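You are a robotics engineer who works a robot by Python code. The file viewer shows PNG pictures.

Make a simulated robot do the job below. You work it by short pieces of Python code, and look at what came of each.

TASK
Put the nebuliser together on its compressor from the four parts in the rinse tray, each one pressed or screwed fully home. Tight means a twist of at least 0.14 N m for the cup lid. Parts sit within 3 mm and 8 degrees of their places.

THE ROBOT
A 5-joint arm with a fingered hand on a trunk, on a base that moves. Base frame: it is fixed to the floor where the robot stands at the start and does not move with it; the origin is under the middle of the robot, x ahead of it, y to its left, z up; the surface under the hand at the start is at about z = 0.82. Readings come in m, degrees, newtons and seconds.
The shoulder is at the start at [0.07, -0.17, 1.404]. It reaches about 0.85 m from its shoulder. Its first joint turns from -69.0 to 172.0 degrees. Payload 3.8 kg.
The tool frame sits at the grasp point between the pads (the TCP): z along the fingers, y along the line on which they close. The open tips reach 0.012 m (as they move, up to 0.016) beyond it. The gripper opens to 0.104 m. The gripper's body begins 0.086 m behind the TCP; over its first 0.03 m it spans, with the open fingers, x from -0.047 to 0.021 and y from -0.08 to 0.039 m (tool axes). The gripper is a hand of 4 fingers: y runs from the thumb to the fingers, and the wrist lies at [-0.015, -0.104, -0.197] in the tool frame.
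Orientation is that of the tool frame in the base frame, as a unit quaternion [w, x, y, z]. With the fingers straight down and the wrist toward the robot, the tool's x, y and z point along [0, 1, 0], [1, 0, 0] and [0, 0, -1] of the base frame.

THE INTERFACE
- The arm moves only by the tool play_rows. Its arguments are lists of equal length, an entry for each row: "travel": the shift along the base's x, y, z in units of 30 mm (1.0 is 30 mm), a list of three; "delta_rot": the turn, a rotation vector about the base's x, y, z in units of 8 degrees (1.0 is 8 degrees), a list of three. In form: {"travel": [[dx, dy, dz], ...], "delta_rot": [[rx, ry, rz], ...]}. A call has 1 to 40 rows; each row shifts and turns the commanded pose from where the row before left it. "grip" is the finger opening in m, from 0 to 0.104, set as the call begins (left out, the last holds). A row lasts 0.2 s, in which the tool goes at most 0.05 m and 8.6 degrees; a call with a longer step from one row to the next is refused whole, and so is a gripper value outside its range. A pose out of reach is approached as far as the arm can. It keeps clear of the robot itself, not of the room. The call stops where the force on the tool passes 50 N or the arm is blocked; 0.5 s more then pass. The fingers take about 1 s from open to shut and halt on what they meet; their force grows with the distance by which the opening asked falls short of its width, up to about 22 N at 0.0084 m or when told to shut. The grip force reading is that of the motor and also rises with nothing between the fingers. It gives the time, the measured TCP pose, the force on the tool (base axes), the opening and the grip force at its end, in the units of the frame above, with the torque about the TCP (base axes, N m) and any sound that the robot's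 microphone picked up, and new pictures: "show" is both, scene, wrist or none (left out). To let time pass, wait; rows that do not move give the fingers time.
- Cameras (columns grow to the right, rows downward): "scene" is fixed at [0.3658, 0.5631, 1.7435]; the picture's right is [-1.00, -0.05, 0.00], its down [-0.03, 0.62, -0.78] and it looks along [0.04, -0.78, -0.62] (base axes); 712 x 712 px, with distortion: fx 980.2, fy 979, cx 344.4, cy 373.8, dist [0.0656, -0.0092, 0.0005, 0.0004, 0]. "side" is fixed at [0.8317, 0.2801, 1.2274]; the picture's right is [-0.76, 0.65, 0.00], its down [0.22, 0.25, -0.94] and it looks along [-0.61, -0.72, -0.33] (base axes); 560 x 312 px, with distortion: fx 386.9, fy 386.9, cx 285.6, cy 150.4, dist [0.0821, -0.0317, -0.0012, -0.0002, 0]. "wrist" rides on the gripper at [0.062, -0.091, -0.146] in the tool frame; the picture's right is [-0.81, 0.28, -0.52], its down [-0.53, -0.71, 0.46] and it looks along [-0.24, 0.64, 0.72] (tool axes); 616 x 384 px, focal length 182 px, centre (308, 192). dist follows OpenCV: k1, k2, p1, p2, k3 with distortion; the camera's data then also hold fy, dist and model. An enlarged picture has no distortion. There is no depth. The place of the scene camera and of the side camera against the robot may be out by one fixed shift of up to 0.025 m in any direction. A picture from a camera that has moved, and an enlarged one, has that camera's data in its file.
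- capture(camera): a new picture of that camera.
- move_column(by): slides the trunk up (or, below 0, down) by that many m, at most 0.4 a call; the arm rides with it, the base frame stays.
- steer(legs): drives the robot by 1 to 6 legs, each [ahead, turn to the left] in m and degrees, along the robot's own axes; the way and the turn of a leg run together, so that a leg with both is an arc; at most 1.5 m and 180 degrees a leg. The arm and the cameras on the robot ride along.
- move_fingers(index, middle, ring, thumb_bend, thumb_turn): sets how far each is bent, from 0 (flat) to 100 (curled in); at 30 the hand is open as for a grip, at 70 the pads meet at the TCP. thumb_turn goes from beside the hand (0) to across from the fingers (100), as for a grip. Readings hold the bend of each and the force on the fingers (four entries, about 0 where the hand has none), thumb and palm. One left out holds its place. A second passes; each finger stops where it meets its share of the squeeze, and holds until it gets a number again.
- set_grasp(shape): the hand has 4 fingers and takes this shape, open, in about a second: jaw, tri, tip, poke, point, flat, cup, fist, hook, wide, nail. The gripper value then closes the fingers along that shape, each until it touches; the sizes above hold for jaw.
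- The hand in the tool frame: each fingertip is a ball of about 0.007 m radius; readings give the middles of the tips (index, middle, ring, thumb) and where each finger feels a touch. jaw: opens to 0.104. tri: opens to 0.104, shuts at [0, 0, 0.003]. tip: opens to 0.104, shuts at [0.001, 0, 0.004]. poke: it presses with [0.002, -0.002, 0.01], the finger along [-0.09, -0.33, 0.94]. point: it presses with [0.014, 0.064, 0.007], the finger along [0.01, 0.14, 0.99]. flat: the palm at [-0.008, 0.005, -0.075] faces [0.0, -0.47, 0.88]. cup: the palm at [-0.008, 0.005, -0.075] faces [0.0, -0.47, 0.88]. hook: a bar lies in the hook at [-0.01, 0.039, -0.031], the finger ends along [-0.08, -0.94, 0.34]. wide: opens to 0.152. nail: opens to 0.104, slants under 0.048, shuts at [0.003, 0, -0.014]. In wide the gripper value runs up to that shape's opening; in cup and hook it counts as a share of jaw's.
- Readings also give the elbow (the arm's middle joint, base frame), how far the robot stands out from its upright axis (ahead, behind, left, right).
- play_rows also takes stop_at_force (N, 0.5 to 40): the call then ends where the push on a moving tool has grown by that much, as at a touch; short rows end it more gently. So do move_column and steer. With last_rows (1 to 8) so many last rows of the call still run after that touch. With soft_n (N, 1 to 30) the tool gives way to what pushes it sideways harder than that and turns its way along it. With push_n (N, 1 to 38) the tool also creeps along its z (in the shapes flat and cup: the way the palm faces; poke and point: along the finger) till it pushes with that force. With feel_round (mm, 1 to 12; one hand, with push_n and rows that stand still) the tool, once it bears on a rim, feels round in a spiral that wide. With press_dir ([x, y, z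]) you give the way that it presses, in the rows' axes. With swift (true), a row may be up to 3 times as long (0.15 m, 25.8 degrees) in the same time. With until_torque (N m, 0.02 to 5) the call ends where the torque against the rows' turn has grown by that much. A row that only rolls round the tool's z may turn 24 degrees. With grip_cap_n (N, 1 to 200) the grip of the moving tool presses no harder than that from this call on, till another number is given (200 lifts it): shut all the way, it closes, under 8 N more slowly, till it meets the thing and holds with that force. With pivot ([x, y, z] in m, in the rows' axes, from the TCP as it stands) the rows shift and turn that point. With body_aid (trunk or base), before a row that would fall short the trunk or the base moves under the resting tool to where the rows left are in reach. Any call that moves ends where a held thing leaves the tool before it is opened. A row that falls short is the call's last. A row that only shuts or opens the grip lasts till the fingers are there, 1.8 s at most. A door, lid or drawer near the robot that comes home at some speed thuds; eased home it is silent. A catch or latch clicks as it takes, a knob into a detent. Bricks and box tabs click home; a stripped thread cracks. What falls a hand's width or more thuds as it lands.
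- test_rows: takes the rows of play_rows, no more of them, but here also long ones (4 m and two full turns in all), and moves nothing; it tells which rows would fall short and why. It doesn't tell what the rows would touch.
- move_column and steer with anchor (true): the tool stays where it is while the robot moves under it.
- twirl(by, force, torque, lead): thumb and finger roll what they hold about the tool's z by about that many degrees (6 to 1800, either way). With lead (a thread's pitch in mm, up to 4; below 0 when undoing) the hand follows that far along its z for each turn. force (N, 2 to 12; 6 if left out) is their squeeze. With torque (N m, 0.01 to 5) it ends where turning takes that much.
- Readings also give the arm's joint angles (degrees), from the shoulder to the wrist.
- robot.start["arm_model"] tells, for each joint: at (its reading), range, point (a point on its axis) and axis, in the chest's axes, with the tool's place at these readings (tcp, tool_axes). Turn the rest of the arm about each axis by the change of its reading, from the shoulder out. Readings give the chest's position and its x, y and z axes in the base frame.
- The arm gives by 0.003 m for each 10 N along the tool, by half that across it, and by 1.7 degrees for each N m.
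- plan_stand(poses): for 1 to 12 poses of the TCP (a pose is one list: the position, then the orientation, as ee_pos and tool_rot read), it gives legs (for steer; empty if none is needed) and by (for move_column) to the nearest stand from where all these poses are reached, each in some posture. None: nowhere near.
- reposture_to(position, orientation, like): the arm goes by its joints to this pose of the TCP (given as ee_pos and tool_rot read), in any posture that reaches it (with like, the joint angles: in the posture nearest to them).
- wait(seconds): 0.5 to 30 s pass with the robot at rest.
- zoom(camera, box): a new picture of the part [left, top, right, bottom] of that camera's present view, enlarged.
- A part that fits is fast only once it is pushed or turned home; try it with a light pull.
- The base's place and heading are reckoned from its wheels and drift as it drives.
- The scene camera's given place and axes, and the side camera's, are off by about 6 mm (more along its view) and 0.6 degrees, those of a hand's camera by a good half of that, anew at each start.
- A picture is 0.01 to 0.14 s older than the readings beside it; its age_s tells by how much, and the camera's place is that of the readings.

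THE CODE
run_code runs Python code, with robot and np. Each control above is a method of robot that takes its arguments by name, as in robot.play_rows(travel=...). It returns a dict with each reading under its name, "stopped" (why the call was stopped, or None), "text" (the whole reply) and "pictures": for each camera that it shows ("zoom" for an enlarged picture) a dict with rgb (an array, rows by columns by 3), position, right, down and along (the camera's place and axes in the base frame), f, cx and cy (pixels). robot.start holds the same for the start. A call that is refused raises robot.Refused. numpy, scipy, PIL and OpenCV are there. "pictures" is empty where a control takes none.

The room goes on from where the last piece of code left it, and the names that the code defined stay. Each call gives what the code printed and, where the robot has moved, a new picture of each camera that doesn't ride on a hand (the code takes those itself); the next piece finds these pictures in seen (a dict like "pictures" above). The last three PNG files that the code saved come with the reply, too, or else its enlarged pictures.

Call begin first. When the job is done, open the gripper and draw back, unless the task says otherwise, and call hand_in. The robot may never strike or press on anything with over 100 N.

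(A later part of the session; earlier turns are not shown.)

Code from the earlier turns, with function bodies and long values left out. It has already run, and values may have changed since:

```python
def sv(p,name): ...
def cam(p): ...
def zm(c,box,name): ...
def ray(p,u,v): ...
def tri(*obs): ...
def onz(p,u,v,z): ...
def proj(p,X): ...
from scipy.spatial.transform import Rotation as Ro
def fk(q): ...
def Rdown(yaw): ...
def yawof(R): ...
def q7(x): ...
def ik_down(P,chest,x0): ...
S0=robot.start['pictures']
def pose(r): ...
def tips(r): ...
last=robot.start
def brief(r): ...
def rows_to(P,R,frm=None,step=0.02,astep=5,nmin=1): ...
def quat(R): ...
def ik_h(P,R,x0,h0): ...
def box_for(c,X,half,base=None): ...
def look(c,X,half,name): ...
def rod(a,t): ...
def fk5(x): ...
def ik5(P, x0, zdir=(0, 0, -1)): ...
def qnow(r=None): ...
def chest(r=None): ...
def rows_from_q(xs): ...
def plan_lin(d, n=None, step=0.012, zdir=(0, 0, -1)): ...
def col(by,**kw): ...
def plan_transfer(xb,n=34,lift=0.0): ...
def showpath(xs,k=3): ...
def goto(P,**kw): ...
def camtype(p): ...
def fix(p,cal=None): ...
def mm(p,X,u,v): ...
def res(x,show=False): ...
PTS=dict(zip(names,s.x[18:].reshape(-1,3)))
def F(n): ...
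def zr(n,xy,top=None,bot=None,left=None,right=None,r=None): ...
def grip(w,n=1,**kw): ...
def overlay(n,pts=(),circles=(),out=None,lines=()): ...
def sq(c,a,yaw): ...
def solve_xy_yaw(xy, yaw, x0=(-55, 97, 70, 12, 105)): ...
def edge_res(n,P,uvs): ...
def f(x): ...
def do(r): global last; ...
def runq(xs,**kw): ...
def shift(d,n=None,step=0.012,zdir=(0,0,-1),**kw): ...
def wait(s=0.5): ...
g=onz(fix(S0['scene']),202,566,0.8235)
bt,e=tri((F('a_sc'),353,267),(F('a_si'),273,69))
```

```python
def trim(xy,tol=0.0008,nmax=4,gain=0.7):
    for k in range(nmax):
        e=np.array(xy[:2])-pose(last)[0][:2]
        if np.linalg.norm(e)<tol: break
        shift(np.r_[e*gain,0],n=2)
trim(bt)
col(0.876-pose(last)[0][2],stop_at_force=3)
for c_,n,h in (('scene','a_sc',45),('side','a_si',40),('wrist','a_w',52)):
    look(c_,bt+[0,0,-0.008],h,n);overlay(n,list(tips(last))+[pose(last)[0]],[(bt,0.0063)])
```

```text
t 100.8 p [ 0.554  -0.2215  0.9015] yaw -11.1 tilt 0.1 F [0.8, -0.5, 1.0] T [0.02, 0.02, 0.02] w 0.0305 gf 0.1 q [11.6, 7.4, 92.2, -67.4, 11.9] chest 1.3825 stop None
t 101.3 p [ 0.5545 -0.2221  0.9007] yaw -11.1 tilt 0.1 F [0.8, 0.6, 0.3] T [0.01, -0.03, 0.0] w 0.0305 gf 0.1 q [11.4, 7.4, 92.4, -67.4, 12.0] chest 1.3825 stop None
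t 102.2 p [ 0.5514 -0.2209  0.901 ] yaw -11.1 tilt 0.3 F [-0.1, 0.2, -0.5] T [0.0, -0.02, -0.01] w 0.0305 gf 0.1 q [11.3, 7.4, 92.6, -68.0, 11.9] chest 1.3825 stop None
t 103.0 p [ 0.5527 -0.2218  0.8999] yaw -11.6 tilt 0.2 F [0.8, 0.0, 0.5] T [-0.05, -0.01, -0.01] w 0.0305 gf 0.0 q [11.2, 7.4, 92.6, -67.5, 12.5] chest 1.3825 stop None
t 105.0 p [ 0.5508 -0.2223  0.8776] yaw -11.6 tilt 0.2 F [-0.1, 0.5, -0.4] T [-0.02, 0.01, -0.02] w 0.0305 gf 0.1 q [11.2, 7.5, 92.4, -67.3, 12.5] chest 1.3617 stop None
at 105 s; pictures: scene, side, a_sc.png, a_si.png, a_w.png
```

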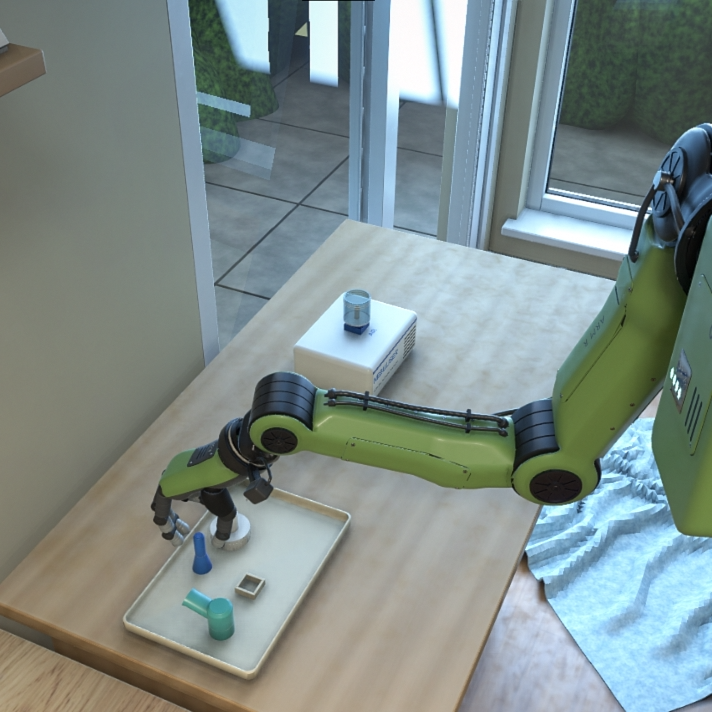

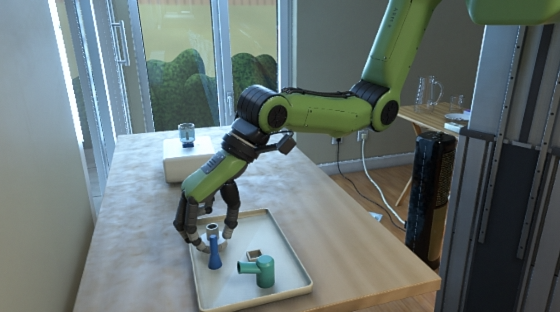

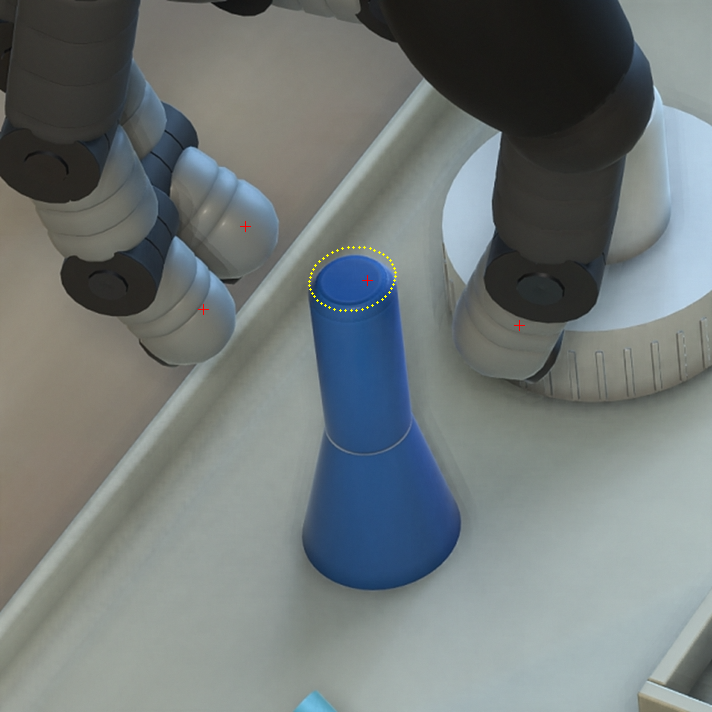

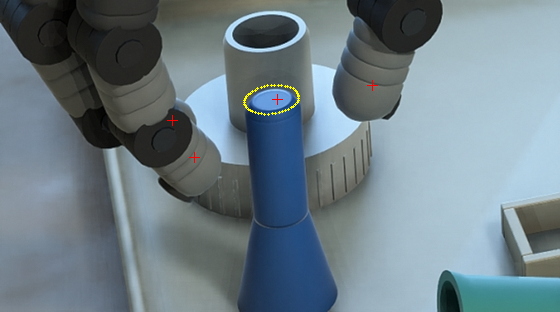

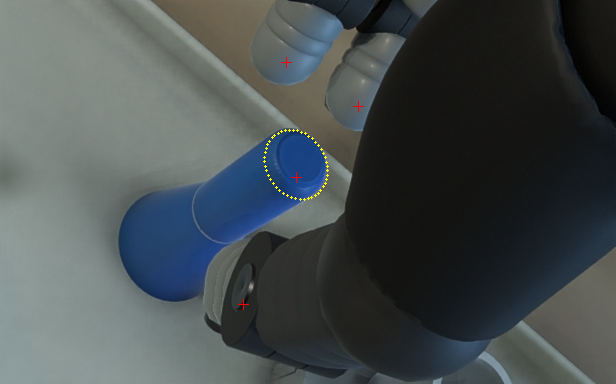

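```python
col(-0.002)
grip(0.02)
grip(0.0,n=4,grip_cap_n=4)
print([l for l in last['text'].split('\n') if l.startswith('touch')])
for c_,n,h in (('scene','a_sc',45),('side','a_si',44),('wrist','a_w',52)):
    look(c_,bt+[0,0,-0.02],h,n);overlay(n,[],[(bt,0.0063),(bt-[0,0,0.055],0.0118)])
```

```text
t 105.6 p [ 0.5531 -0.2216  0.8749] yaw -11.6 tilt 0.1 F [0.1, 0.8, -0.5] T [-0.03, -0.04, -0.01] w 0.0305 gf 0.0 q [11.3, 7.5, 92.8, -67.7, 12.5] chest 1.3562 stop None
t 106.4 p [ 0.553  -0.2217  0.8748] yaw -11.6 tilt 0.2 F [-0.2, 0.7, 0.0] T [0.0, -0.01, 0.01] w 0.0201 gf 0.0 q [11.3, 7.5, 92.7, -67.7, 12.5] chest 1.3563 stop None
    >> mean force: [0.11, -0.05, 0.23]
   tips [[0.0092, 0.017, 0.0041], [-0.0087, 0.018, 0.0043], [-0.0251, -0.007, -0.0563], [0.0, -0.0164, 0.0038]] ff [0.0, 0.1, 0.0, 0.0, 0.1, 0.0] bend [62.0, 62.0, 95.0, 62.0, 100.0]
t 108.1 p [ 0.5529 -0.2217  0.8748] yaw -11.6 tilt 0.2 F [-0.2, 0.5, 0.9] T [0.0, 0.01, 0.03] w 0.0025 gf 3.6 q [11.3, 7.5, 92.7, -67.7, 12.5] chest 1.3563 stop None
    >> mean force: [-0.11, -0.01, 0.42]
   tips [[0.0091, 0.0082, 0.0033], [-0.0074, 0.0081, 0.0034], [-0.0249, -0.007, -0.0607], [0.0, -0.0119, 0.0036]] ff [3.0, 3.1, 0.0, 0.0, 5.3, 0.0] bend [68.0, 69.0, 99.0, 68.0, 100.0]
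['touch: [[0.0056, 0.0047, 0.0038], [-0.0049, 0.0038, 0.0037], -, [-0.0001, -0.0058, 0.0026]]']
at 108 s; pictures: scene, side, a_sc.png, a_si.png, a_w.png
```

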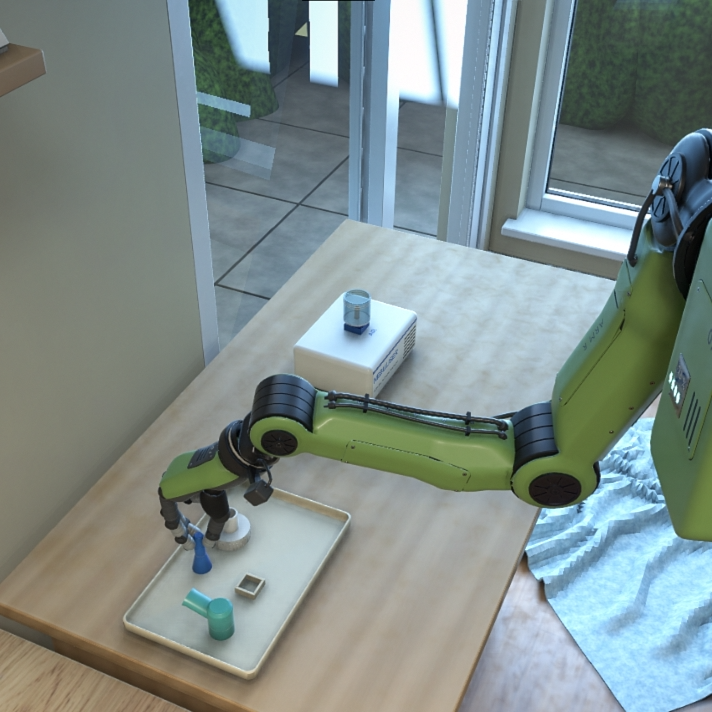

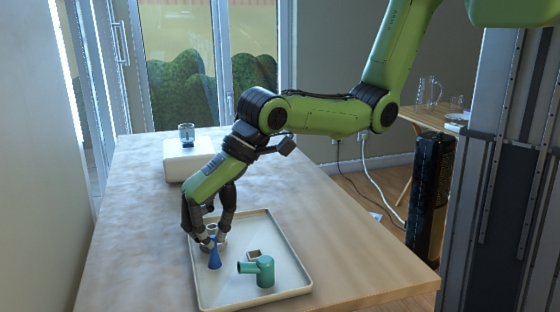

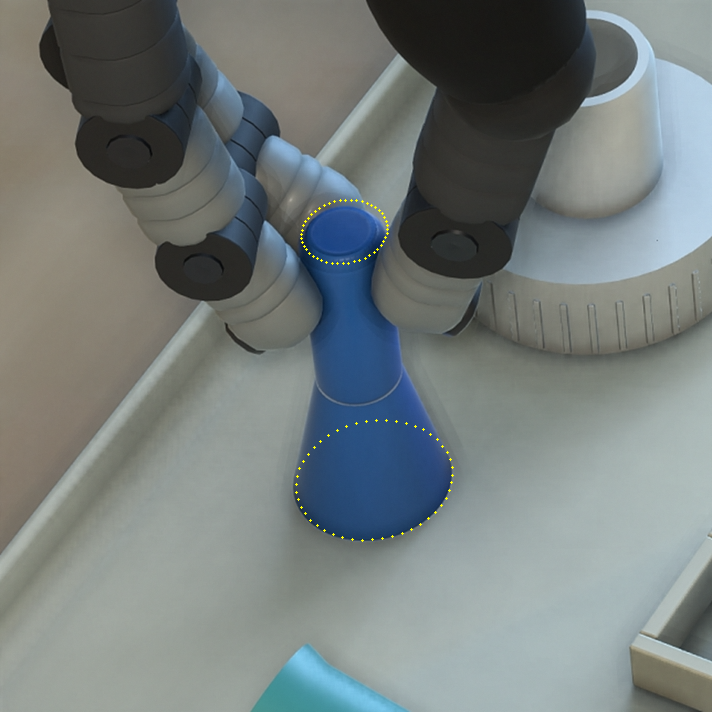

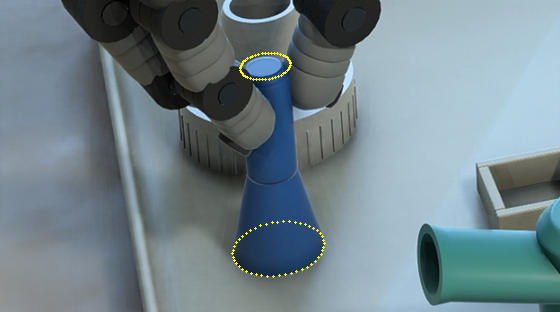

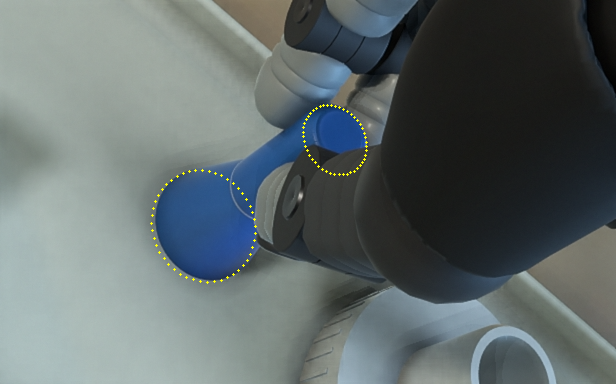

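```python
grip(0.0,n=4,grip_cap_n=10)
col(0.05)
p,R=pose(last)
for c_,n,h in (('scene','a_sc',45),('side','a_si',44),('wrist','a_w',52)):
    look(c_,p+[0,0,-0.02],h,n);b2=bt+[0,0,0.05];overlay(n,[],[(b2,0.0063),(b2-[0,0,0.055],0.0118)])
```

```text
t 109.0 p [ 0.553  -0.2217  0.8749] yaw -11.6 tilt 0.2 F [-0.1, 0.2, 0.7] T [-0.01, -0.02, 0.0] w 0.0026 gf 10.2 q [11.3, 7.5, 92.7, -67.7, 12.5] chest 1.3563 stop None
    >> mean force: [-0.25, 0.34, 0.28]
   tips [[0.0105, 0.0073, 0.0031], [-0.0092, 0.0081, 0.004], [-0.0245, -0.0046, -0.0652], [0.0002, -0.0101, 0.003]] ff [5.8, 5.2, 0.0, 0.0, 9.8, 0.1] bend [68.0, 70.0, 100.0, 68.0, 100.0]
t 110.2 p [ 0.5539 -0.2218  0.9244] yaw -11.6 tilt 0.2 F [0.8, -0.2, 0.5] T [0.01, 0.01, 0.01] w 0.0026 gf 10.0 q [11.2, 7.5, 92.7, -67.7, 12.5] chest 1.406 stop None
at 110 s; pictures: scene, side, a_sc.png, a_si.png, a_w.png
```

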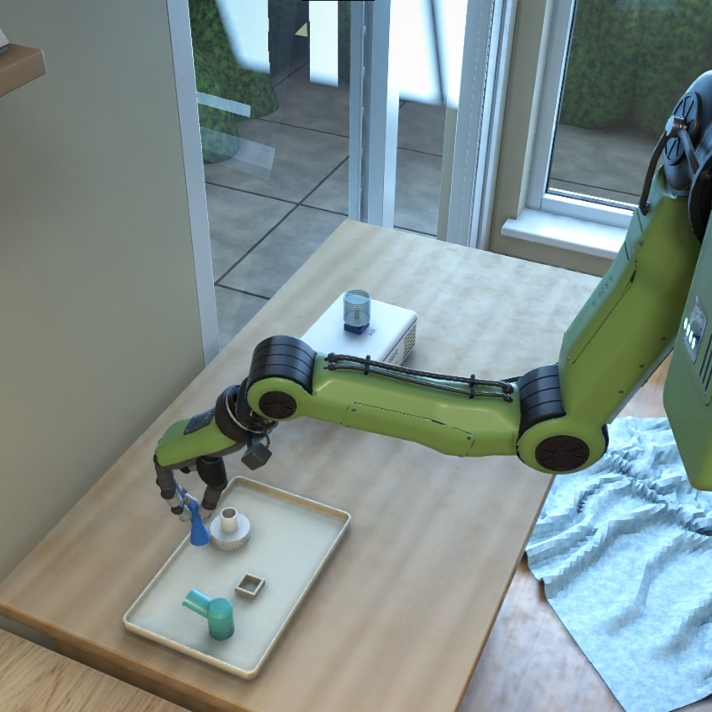

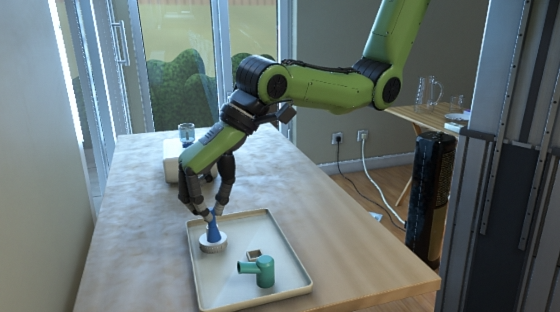

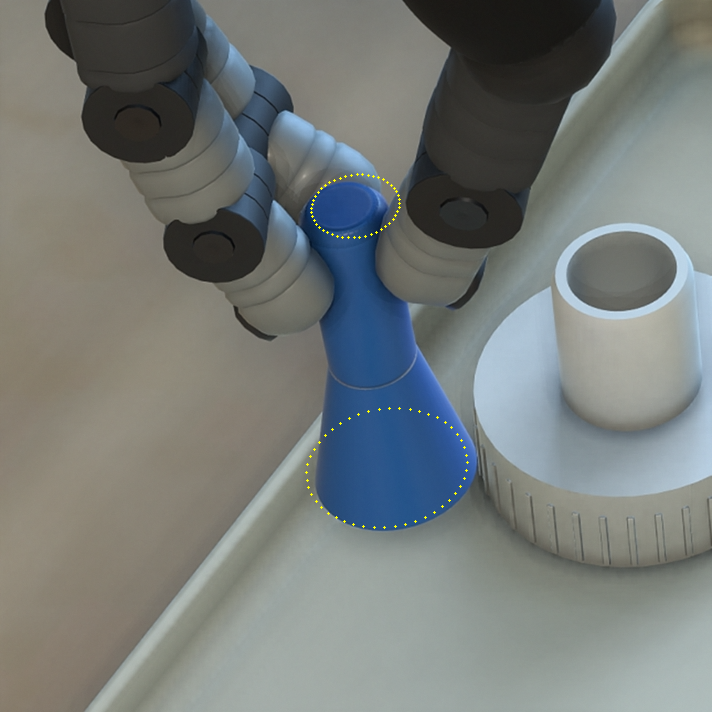

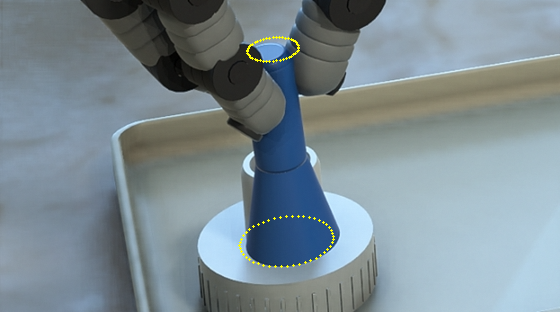

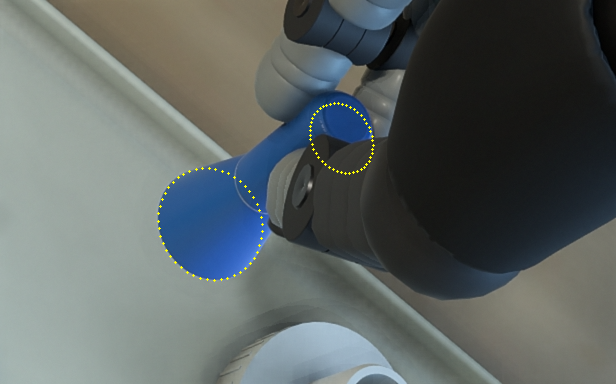

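```python
NOZ=np.array([0.3829,-0.6351,0.9293])
col(1.47-chest()[2])
shift([0,0,0.07])
xb,pb=solve_xy_yaw(NOZ[:2],-8);print(xb,pb)
xs=plan_transfer(xb);showpath(xs,6)
runq(xs)
col(1.008-pose(last)[0][2])
p,R=pose(last)
for c_,n,h in (('wrist','a_w',52),('scene','a_sc',45),('side','a_si',42)):
    look(c_,p+[0,0,-0.04],h,n)
```

```text
t 111.5 p [ 0.552  -0.2222  0.9879] yaw -11.6 tilt 0.2 F [-0.6, 0.4, -0.3] T [0.02, -0.01, 0.03] w 0.0026 gf 10.2 q [11.3, 7.5, 93.1, -68.1, 12.5] chest 1.4678 stop None
t 113.1 p [ 0.5533 -0.2209  1.0593] yaw -12.8 tilt 0.4 F [-0.3, -0.1, -0.6] T [0.02, 0.0, -0.01] w 0.0012 gf 9.4 q [14.4, 8.3, 103.5, -81.6, 13.2] chest 1.4678 stop None
[-53.778   96.0381  68.9853  16.1979 102.4718] [ 0.3829 -0.6351 -0.3967]
[ 14.   8. 104. -82.  13.] [ 0.5531 -0.2214  1.059 ] yaw -13 tilt 0 elb [ 0.18 -0.22  1.15]
[  9.  20. 106. -77.  25.] [ 0.5342 -0.309   1.0606] yaw -22 tilt 6 elb [ 0.15 -0.28  1.16]
[ -1.  36. 106. -66.  42.] [ 0.5039 -0.417   1.0629] yaw -29 tilt 15 elb [ 0.09 -0.37  1.19]
[-15.  55. 101. -47.  61.] [ 0.47   -0.5153  1.0655] yaw -27 tilt 22 elb [ 0.05 -0.45  1.27]
[-31.  74.  91. -23.  80.] [ 0.4395 -0.5799  1.0681] yaw -19 tilt 20 elb [ 0.05 -0.5   1.37]
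[-45.  89.  80.  -0.  95.] [ 0.4124 -0.6114  1.0702] yaw -12 tilt 9 elb [ 0.09 -0.51  1.44]
max 19.080780927149682 2.891731793266773
t 119.9 p [ 0.4062 -0.6169  1.0712] yaw -10.3 tilt 7.3 F [-0.3, 0.1, -0.5] T [-0.03, -0.01, -0.01] w 0.0015 gf 10.0 q [-47.0, 90.9, 77.5, 3.4, 97.0] chest 1.4706 stop None
    >> out of reach, approached as far as the arm can: row 32 (row 32: the arm can't take that pose from this posture; short by 0.007 m and 2.0 degrees)
t 121.2 p [ 0.4061 -0.6165  1.0084] yaw -10.5 tilt 7.2 F [0.5, -0.3, -0.7] T [-0.02, 0.0, -0.01] w 0.0009 gf 10.2 q [-47.1, 91.1, 77.4, 3.6, 97.4] chest 1.4059 stop None
at 121 s; pictures: scene, side, a_w.png, a_sc.png, a_si.png
```

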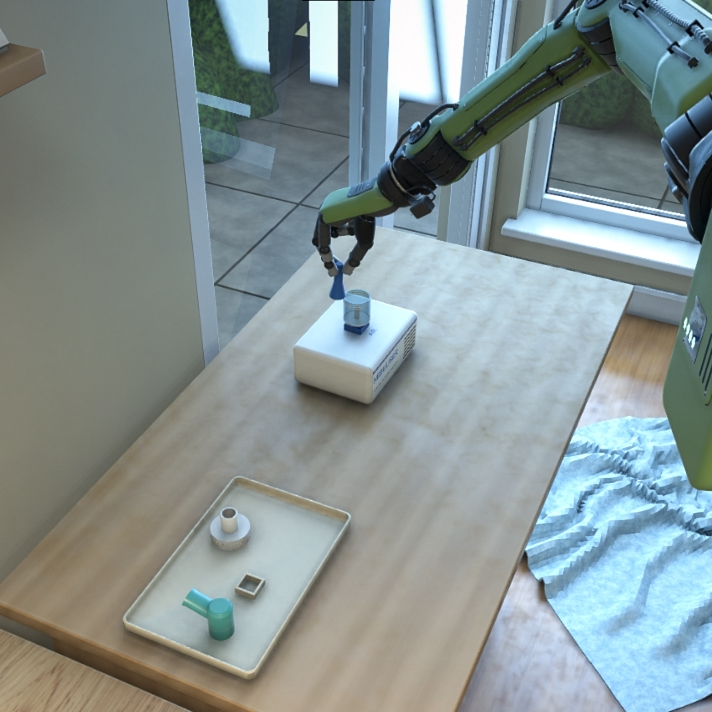

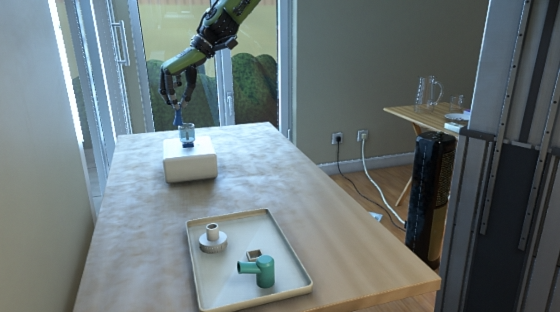

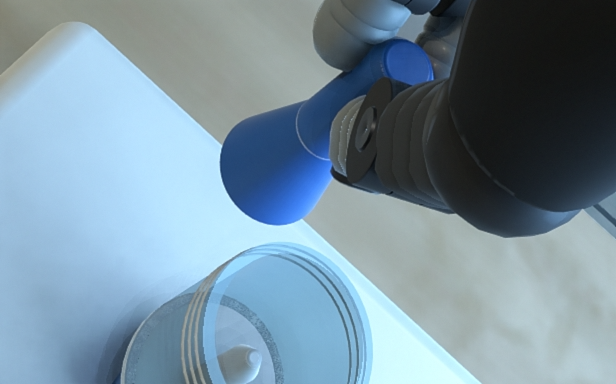

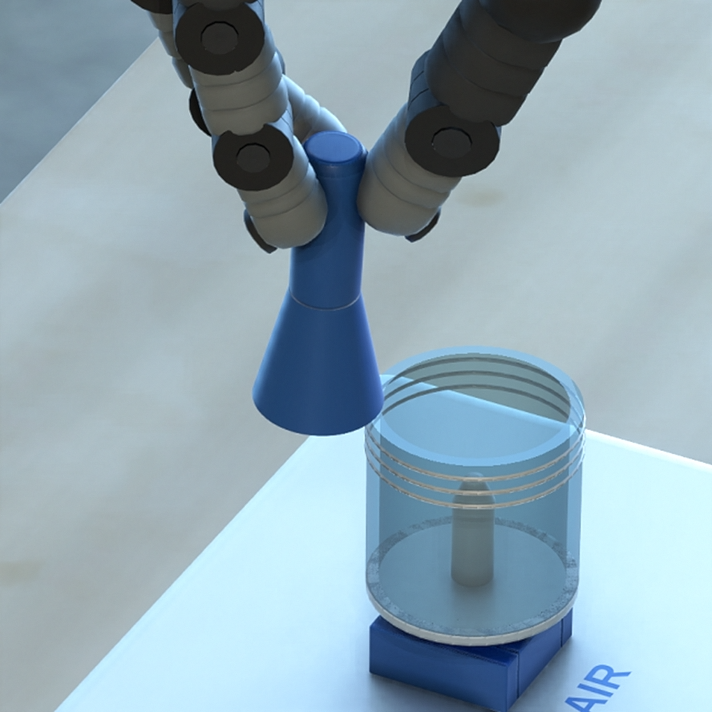

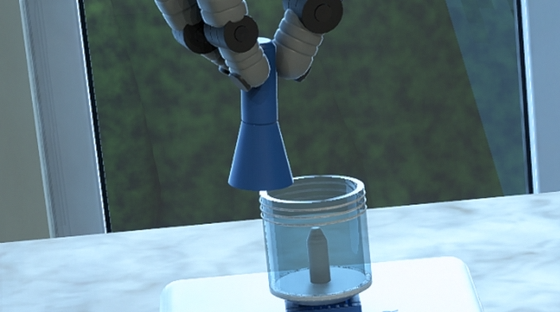

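```python
top,e1=tri((F('a_sc'),335,148),(F('a_w'),408,61),(F('a_si'),260,41))
ring,e2=tri((F('a_sc'),326,296),(F('a_si'),260,121))
bot,e3=tri((F('a_sc'),318.5,399),(F('a_si'),260.5,182))
print(top,e1,ring,e2,bot,e3,np.linalg.norm(top-bot))
ax=(bot-top)/np.linalg.norm(bot-top);ax_t=R.T@ax;bot_t=R.T@(bot-p);print('axis tool',ax_t,'bottom tool',bot_t,R.T@((bot-ring)/np.linalg.norm(bot-ring)))
def solve_held(xy,yaw,pt_t,ax_t,x0=(-55,97,70,12,105)):
    # joints that put the held point over xy with the held axis straight down
    Rt=Rdown(yaw);a=Rt@ax_t;d=np.array([0,0,-1.]);v=np.cross(a,d)
    Rt=Ro.from_rotvec(v/max(np.linalg.norm(v),1e-12)*np.arccos(np.clip(a@d,-1,1))).as_matrix()@Rt
    xy=np.array(xy[:2])-(Rt@pt_t)[:2];x=np.array(x0,float)
    for it in range(100):
        p,R,J,_=fk5(x);e=np.r_[xy-p[:2],0.2*Ro.from_matrix(Rt@R.T).as_rotvec()]
        dx=np.linalg.solve(np.r_[J[:2],0.2*J[3:]],e);dx*=min(1,0.1/max(np.abs(dx).max(),1e-9));x+=np.degrees(dx)
        if np.linalg.norm(e)<1e-7:break
    return x,fk5(x)[0]
for y in (-15,-8,0,8): print(y,solve_held(NOZ,y,bot_t,ax_t))
```

```text
[ 0.4087 -0.6149  1.0126] [0.7, 1.7, 1.0] [ 0.4099 -0.6167  0.9806] [0.5, 0.5] [ 0.4111 -0.619   0.9567] [0.3, 0.3] 0.05613827193239881
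axis tool [-0.026  -0.0648  0.9976] bottom tool [ 0.0004 -0.0008  0.052 ] [-0.0467 -0.0518  0.9976]
-15 (array([-50.1782,  91.025 ,  71.8209,   9.6091, 103.4241]), array([ 0.38  , -0.6362, -0.4066]))
-8 (array([-49.5226,  91.2981,  68.4939,  17.465 ,  98.317 ]), array([ 0.3801, -0.6365, -0.3973]))
0 (array([-49.228 ,  92.36  ,  64.5316,  26.6456,  93.3066]), array([ 0.3804, -0.6369, -0.3828]))
8 (array([-49.2249,  94.0293,  60.3649,  36.0304,  88.9083]), array([ 0.3806, -0.6372, -0.3641]))
at 121 s; pictures: none, as the robot has not moved
```

```python
def jmove(xb,n=None,**kw):
    xa=qnow();n=n or max(2,int(np.ceil(np.abs(xb-xa).max()/2.0)))
    return runq(np.array([xa+(xb-xa)*k/n for k in range(n+1)]),**kw)
ax_t=np.array([-0.032,-0.061,0.9976]);ax_t/=np.linalg.norm(ax_t)
xb,pb=solve_held(NOZ,-8,bot_t,ax_t)
col(0.006)
jmove(xb)
p,R=pose(last);print('bottom',p+R@bot_t,'axis',R@ax_t)
for c_,n,h in (('wrist','a_w',52),('scene','a_sc',45),('side','a_si',42)):
    look(c_,NOZ+[0,0,0.04],h,n);overlay(n,[],[(np.r_[NOZ[:2],(p+R@bot_t)[2]],0.0118),(np.r_[NOZ[:2],(p+R@bot_t)[2]+0.055],0.0063)])
```

```text
t 121.9 p [ 0.4064 -0.6143  1.0154] yaw -10.5 tilt 7.2 F [0.3, -0.8, -0.3] T [0.01, 0.0, 0.04] w 0.0003 gf 9.7 q [-47.0, 90.9, 77.6, 3.4, 97.3] chest 1.4141 stop None
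t 123.8 p [ 0.3802 -0.6386  1.0169] yaw -8.0 tilt 3.8 F [-0.5, 0.2, 0.2] T [-0.02, -0.02, -0.02] w 0.0014 gf 9.9 q [-49.9, 91.8, 68.3, 17.7, 98.8] chest 1.4145 stop None
bottom [ 0.3827 -0.6371  0.9649] axis [-0.0012 -0.005  -1.    ]
at 124 s; pictures: scene, side, a_w.png, a_sc.png, a_si.png
```

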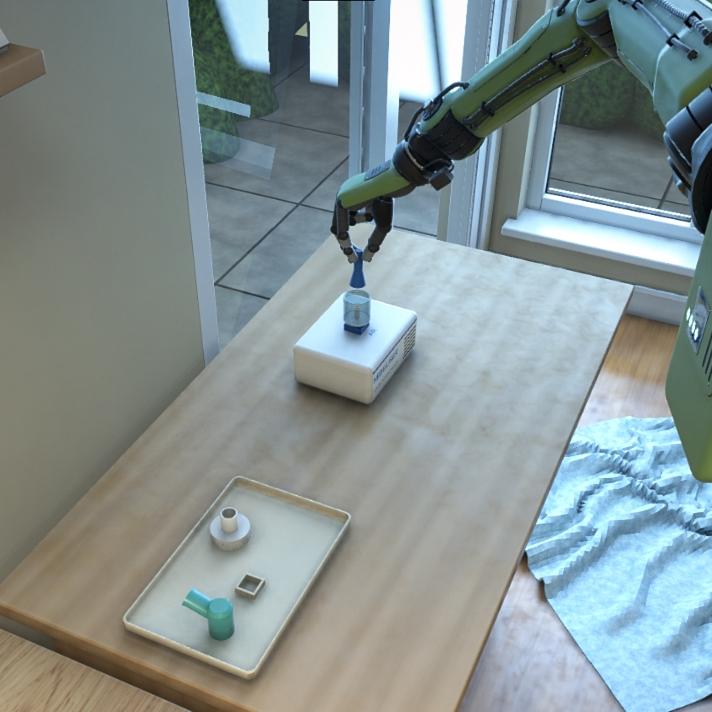

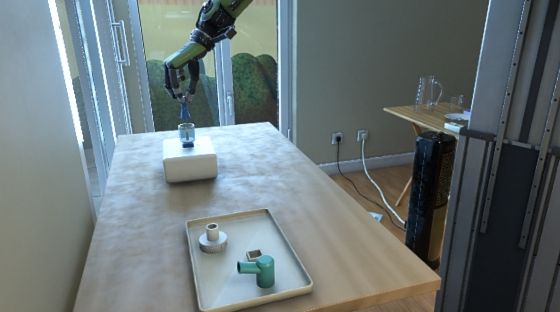

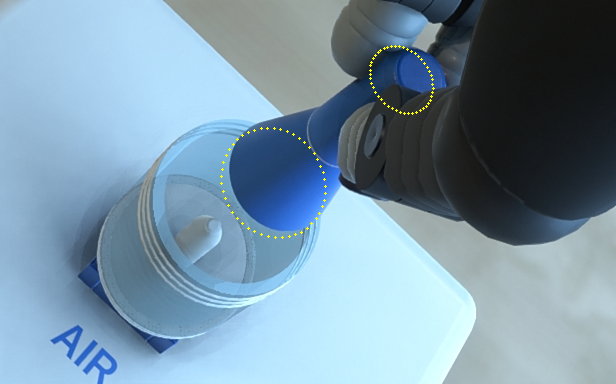

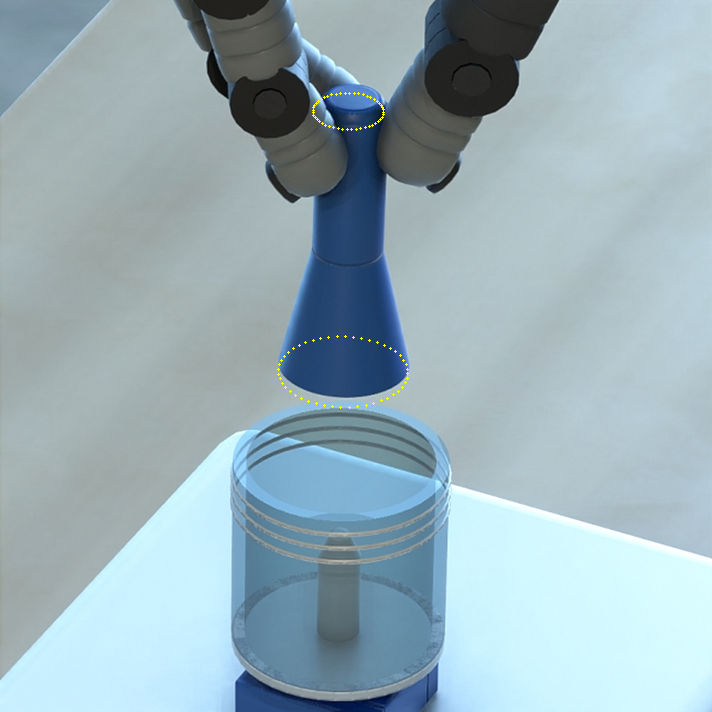

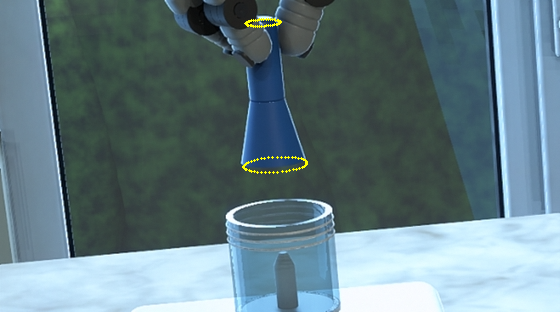

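```python
print(tri((F('a_sc'),344.5,361),(F('a_si'),273,162)),tri((F('a_sc'),349,254),(F('a_si'),266.5,100)))
def nudge(d,n=2,**kw):
    # small sideways shift with the orientation kept; the height follows from the joints
    x=qnow();p0,Rt,_,_=fk5(x);xy=p0[:2]+np.array(d[:2])
    for it in range(30):
        p,R,J,_=fk5(x);e=np.r_[xy-p[:2],0.2*Ro.from_matrix(Rt@R.T).as_rotvec()]
        x=x+np.degrees(np.linalg.solve(np.r_[J[:2],0.2*J[3:]],e))
    print('  dz',round(fk5(x)[0][2]-p0[2],4))
    return jmove(x,n=n,**kw)
nudge([0.0002,0.0014])
col(0.985-pose(last)[0][2],stop_at_force=3)
p,R=pose(last);print('bottom',p+R@bot_t,'axis',R@ax_t)
for c_,n,h in (('wrist','a_w',52),('scene','a_sc',40),('side','a_si',36)):
    look(c_,NOZ+[0,0,0.02],h,n);overlay(n,[],[(np.r_[NOZ[:2],(p+R@bot_t)[2]],0.0118),(np.r_[NOZ[:2],(p+R@bot_t)[2]+0.055],0.0063)])
```

```text
(array([ 0.3826, -0.6375,  0.9654]), [0.2, 0.2]) (array([ 0.3825, -0.6373,  0.9892]), [0.6, 0.6])
  dz -0.0008
t 124.4 p [ 0.3817 -0.6362  1.0162] yaw -8.0 tilt 3.6 F [0.5, -0.7, -0.3] T [0.0, -0.01, 0.0] w 0.0014 gf 9.5 q [-49.9, 91.7, 68.6, 17.4, 98.7] chest 1.4145 stop None
t 126.9 p [ 0.3805 -0.6371  0.9854] yaw -8.0 tilt 3.6 F [-0.6, 1.2, -0.4] T [0.01, -0.01, -0.01] w 0.0014 gf 9.6 q [-49.9, 91.7, 68.5, 17.5, 98.7] chest 1.3839 stop None
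bottom [ 0.3829 -0.6358  0.9334] axis [-0.0043 -0.0076 -1.    ]
at 127 s; pictures: scene, side, a_w.png, a_sc.png, a_si.png
```

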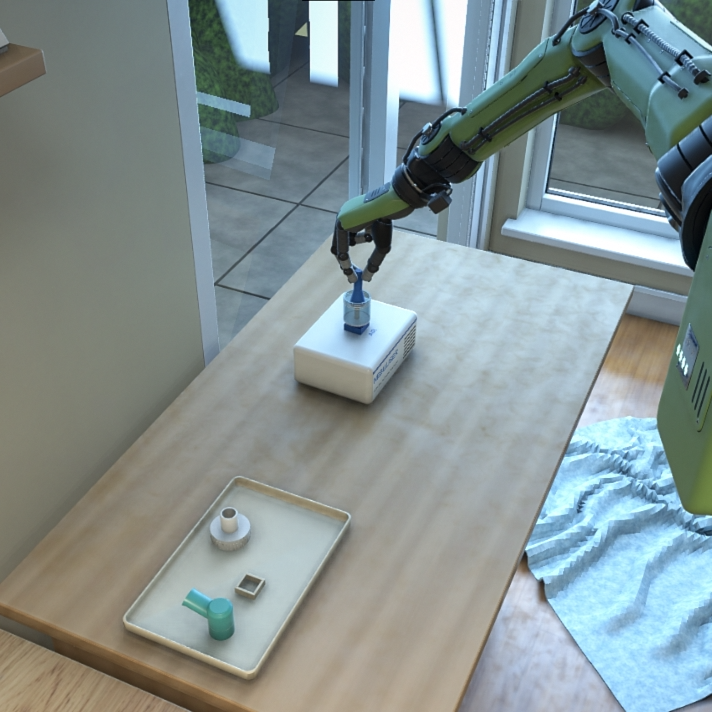

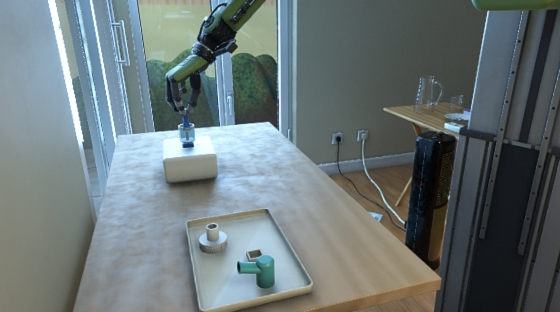

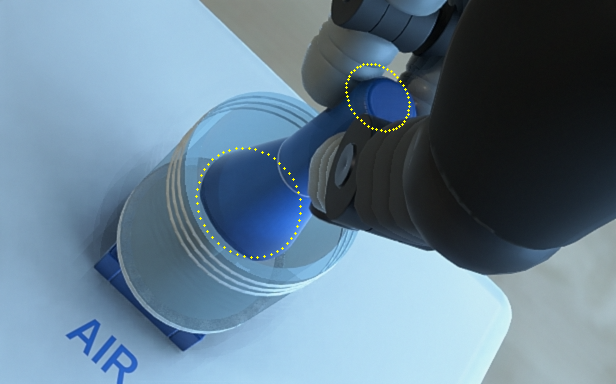

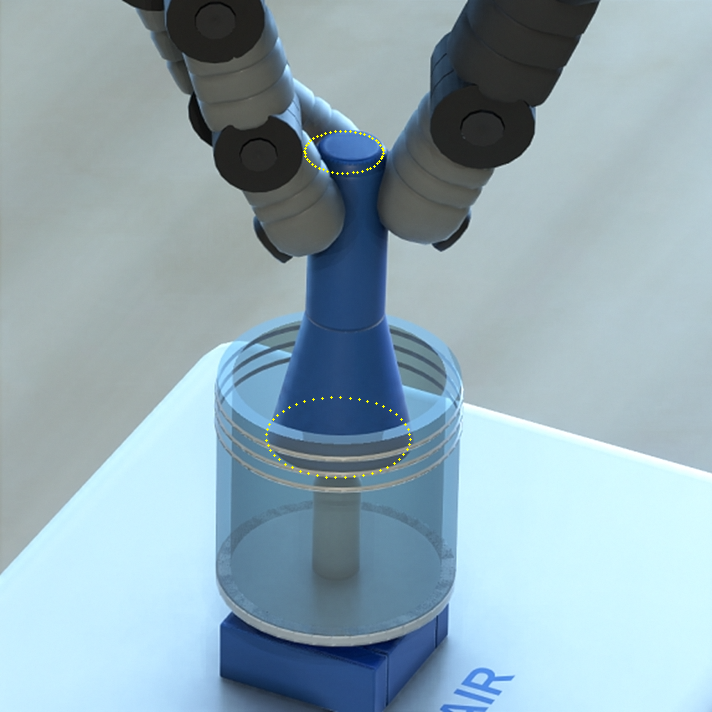

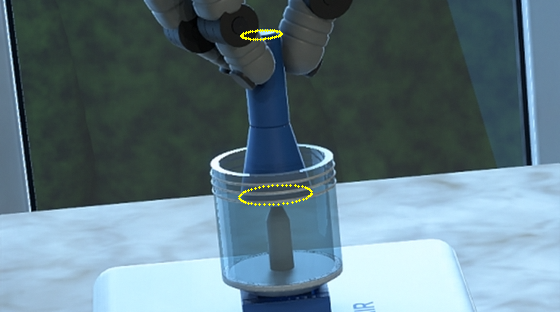

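```python
nudge([0.0003,0.0004])
col(-0.027,stop_at_force=3.5);wait()
p,R=pose(last);print('bottom',p+R@bot_t,'axis',R@ax_t, last['fingertips'])
for c_,n,h in (('wrist','a_w',52),('scene','a_sc',36),('side','a_si',32)):
    look(c_,NOZ+[0,0,0.008],h,n)
```

```text
dz -0.0
t 127.4 p [ 0.3806 -0.6372  0.9855] yaw -8.0 tilt 3.6 F [1.0, 0.2, 0.0] T [0.01, 0.01, 0.01] w 0.0014 gf 9.3 q [-49.9, 91.7, 68.5, 17.5, 98.7] chest 1.384 stop None
t 129.6 p [ 0.3812 -0.6354  0.9587] yaw -8.0 tilt 3.6 F [-0.1, 0.9, 0.2] T [-0.01, 0.01, -0.01] w 0.0014 gf 10.0 q [-49.9, 91.8, 68.5, 17.5, 98.8] chest 1.3576 stop None
t 130.1 p [ 0.3812 -0.6353  0.9586] yaw -8.0 tilt 3.6 F [-0.2, 0.7, -0.4] T [0.0, -0.01, -0.04] w 0.0014 gf 10.0 q [-49.9, 91.8, 68.6, 17.5, 98.8] chest 1.3576 stop None
    >> mean force: [-0.09, -0.23, 0.23]
bottom [ 0.3836 -0.634   0.9066] axis [-0.0043 -0.0076 -1.    ] [[0.0105, 0.0064, 0.0037], [-0.0094, 0.0068, 0.0035], [-0.0245, -0.0046, -0.0652], [0.0003, -0.0107, 0.0031]]
at 130 s; pictures: scene, side, a_w.png, a_sc.png, a_si.png
```

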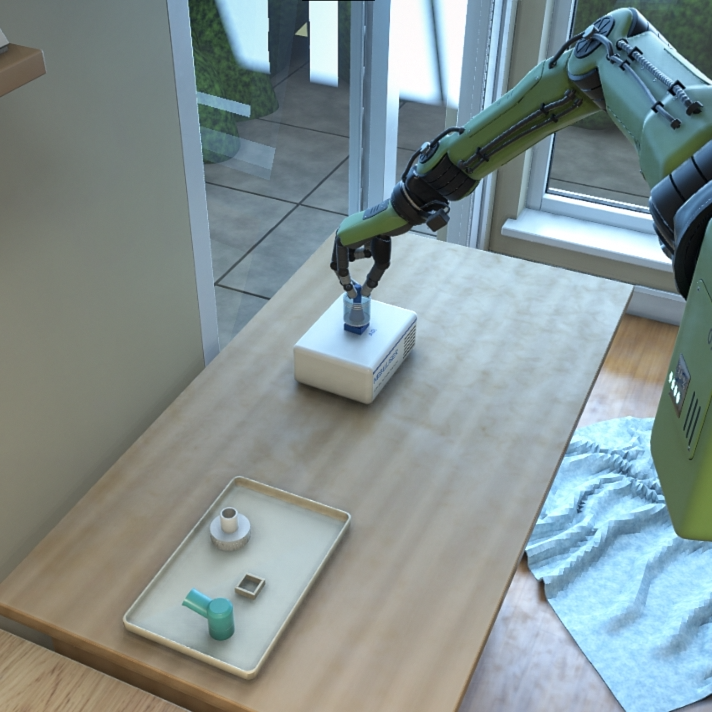

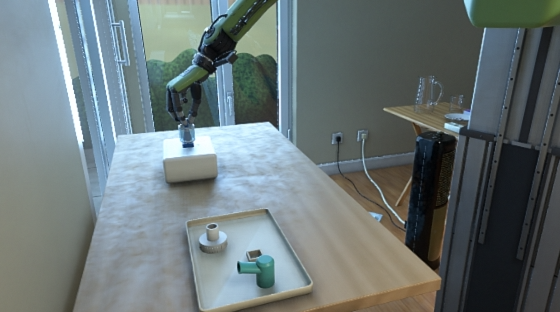

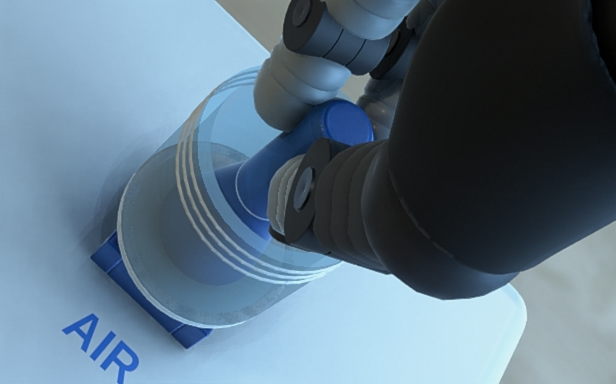

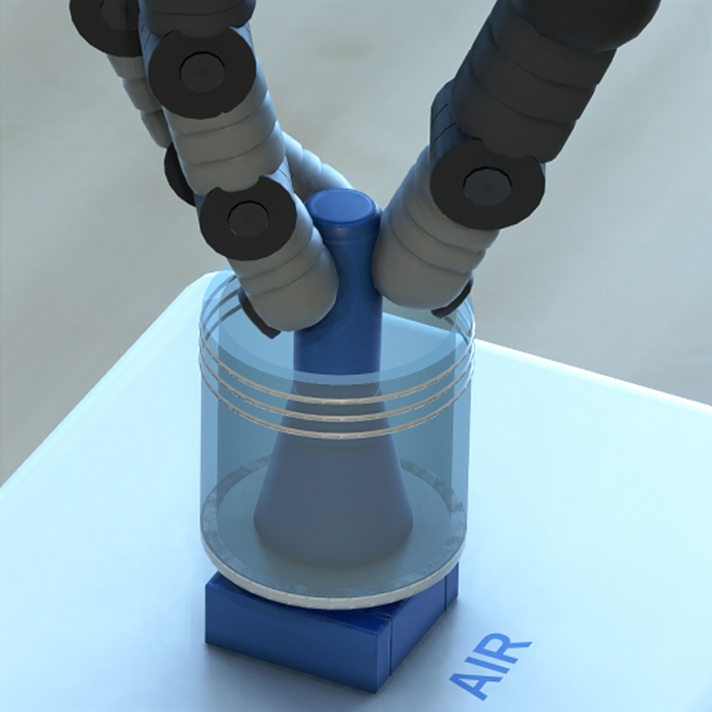

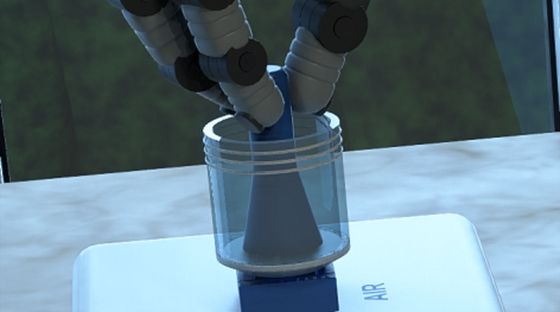

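```python
col(-0.004,stop_at_force=6);wait()
p,R=pose(last);print('bottom',p+R@bot_t,'axis',R@ax_t, last['fingertips'],last['finger forces'],[l for l in last['text'].split('\n') if l.startswith('touch')])
for c_,n,h in (('wrist','a_w',52),('scene','a_sc',36),('side','a_si',32)):
    look(c_,NOZ+[0,0,0.008],h,n)
```

```text
t 131.1 p [ 0.3817 -0.6363  0.9584] yaw -7.9 tilt 3.7 F [0.8, 0.9, 2.5] T [-0.03, -0.01, 0.0] w 0.0015 gf 10.5 q [-49.9, 92.0, 68.4, 17.7, 99.0] chest 1.3542 stop the force on the tool changed by as much as was asked; the commanded pose is now the measured one
t 131.6 p [ 0.3817 -0.6364  0.9581] yaw -8.0 tilt 3.6 F [0.3, 0.0, 3.4] T [0.02, -0.01, 0.04] w 0.0022 gf 9.4 q [-49.9, 91.9, 68.4, 17.6, 98.9] chest 1.3542 stop None
    >> mean force: [0.26, 0.41, 2.57]
bottom [ 0.3841 -0.6349  0.9061] axis [-0.0041 -0.0048 -1.    ] [[0.0093, 0.0069, 0.004], [-0.0094, 0.0068, 0.0035], [-0.0245, -0.0046, -0.0652], [0.0003, -0.0107, 0.0031]] [11.3, 7.4, 0.0, 0.0, 10.4, 0.0] ['touch: [[0.0062, 0.0049, 0.0041], [-0.0047, 0.0051, 0.0058], -, [0.0009, -0.0046, 0.0027]]']
at 132 s; pictures: scene, side, a_w.png, a_sc.png, a_si.png
```

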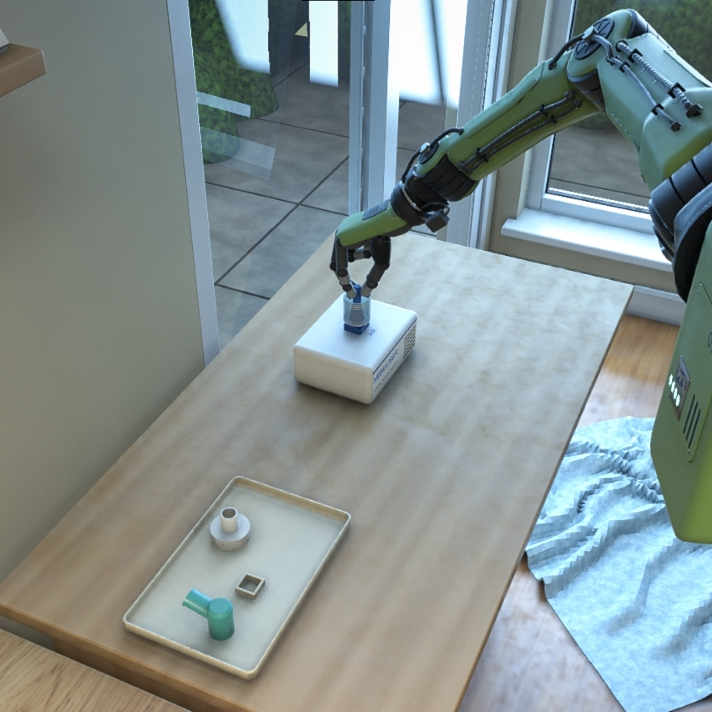

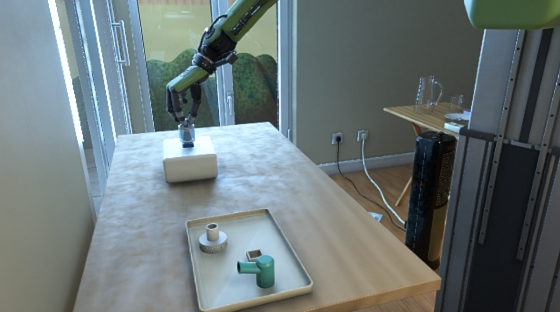

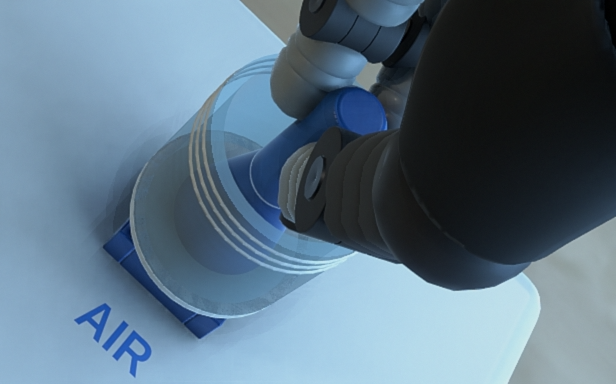

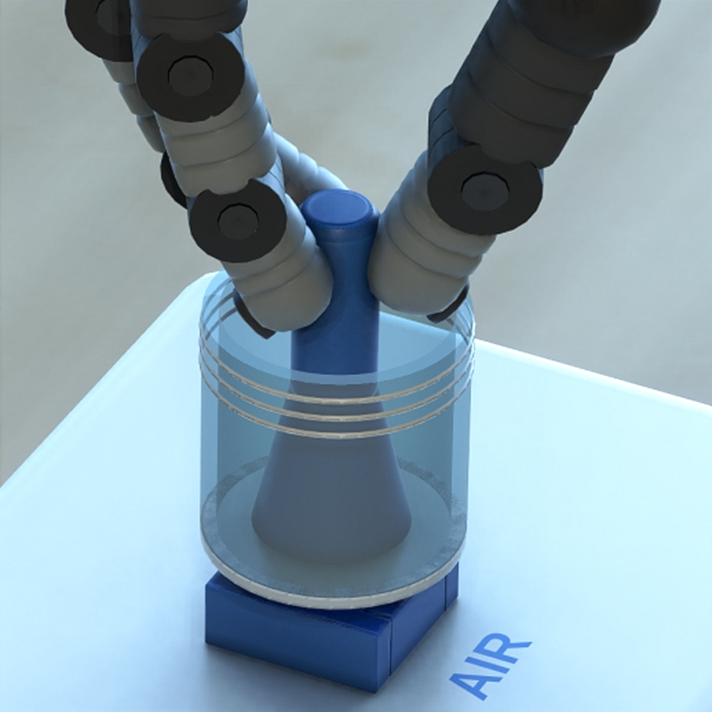

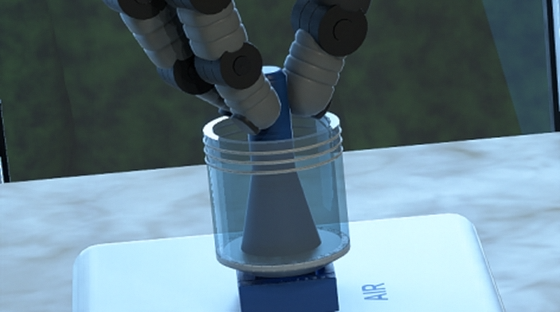

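```python
print('top',tri((F('a_sc'),338,207),(F('a_si'),270,69)),'bot',tri((F('a_sc'),331.5,521),(F('a_si'),281,247)))
print('floor',tri((F('cup_sc'),334,472),(F('cup_si'),274,234)),'noz',tri((F('cup_sc'),335,347),(F('cup_si'),266,155)))
col(0.004,stop_at_force=4);wait()
for c_,n,h in (('scene','b_sc',36),('side','b_si',32)):
    look(c_,NOZ+[0,0,0.008],h,n)
```

```text
top (array([ 0.3828, -0.6337,  0.9637]), [0.5, 0.5]) bot (array([ 0.3831, -0.6355,  0.9071]), [0.0, 0.0])
floor (array([ 0.3828, -0.6345,  0.9079]), [0.1, 0.1]) noz (array([ 0.3829, -0.6354,  0.9295]), [0.2, 0.2])
t 132.4 p [ 0.38   -0.638   0.9601] yaw -8.0 tilt 3.6 F [0.5, 0.4, 0.1] T [0.0, -0.02, 0.0] w 0.0024 gf 10.1 q [-50.0, 92.0, 68.4, 17.7, 99.0] chest 1.3571 stop None
t 132.9 p [ 0.3805 -0.6369  0.9621] yaw -8.0 tilt 3.6 F [-0.2, -0.3, -0.3] T [0.04, 0.0, 0.01] w 0.0024 gf 9.9 q [-49.9, 91.9, 68.5, 17.6, 98.9] chest 1.359 stop None
    >> mean force: [0.02, 0.07, -0.09]
at 133 s; pictures: scene, side, b_sc.png, b_si.png
```

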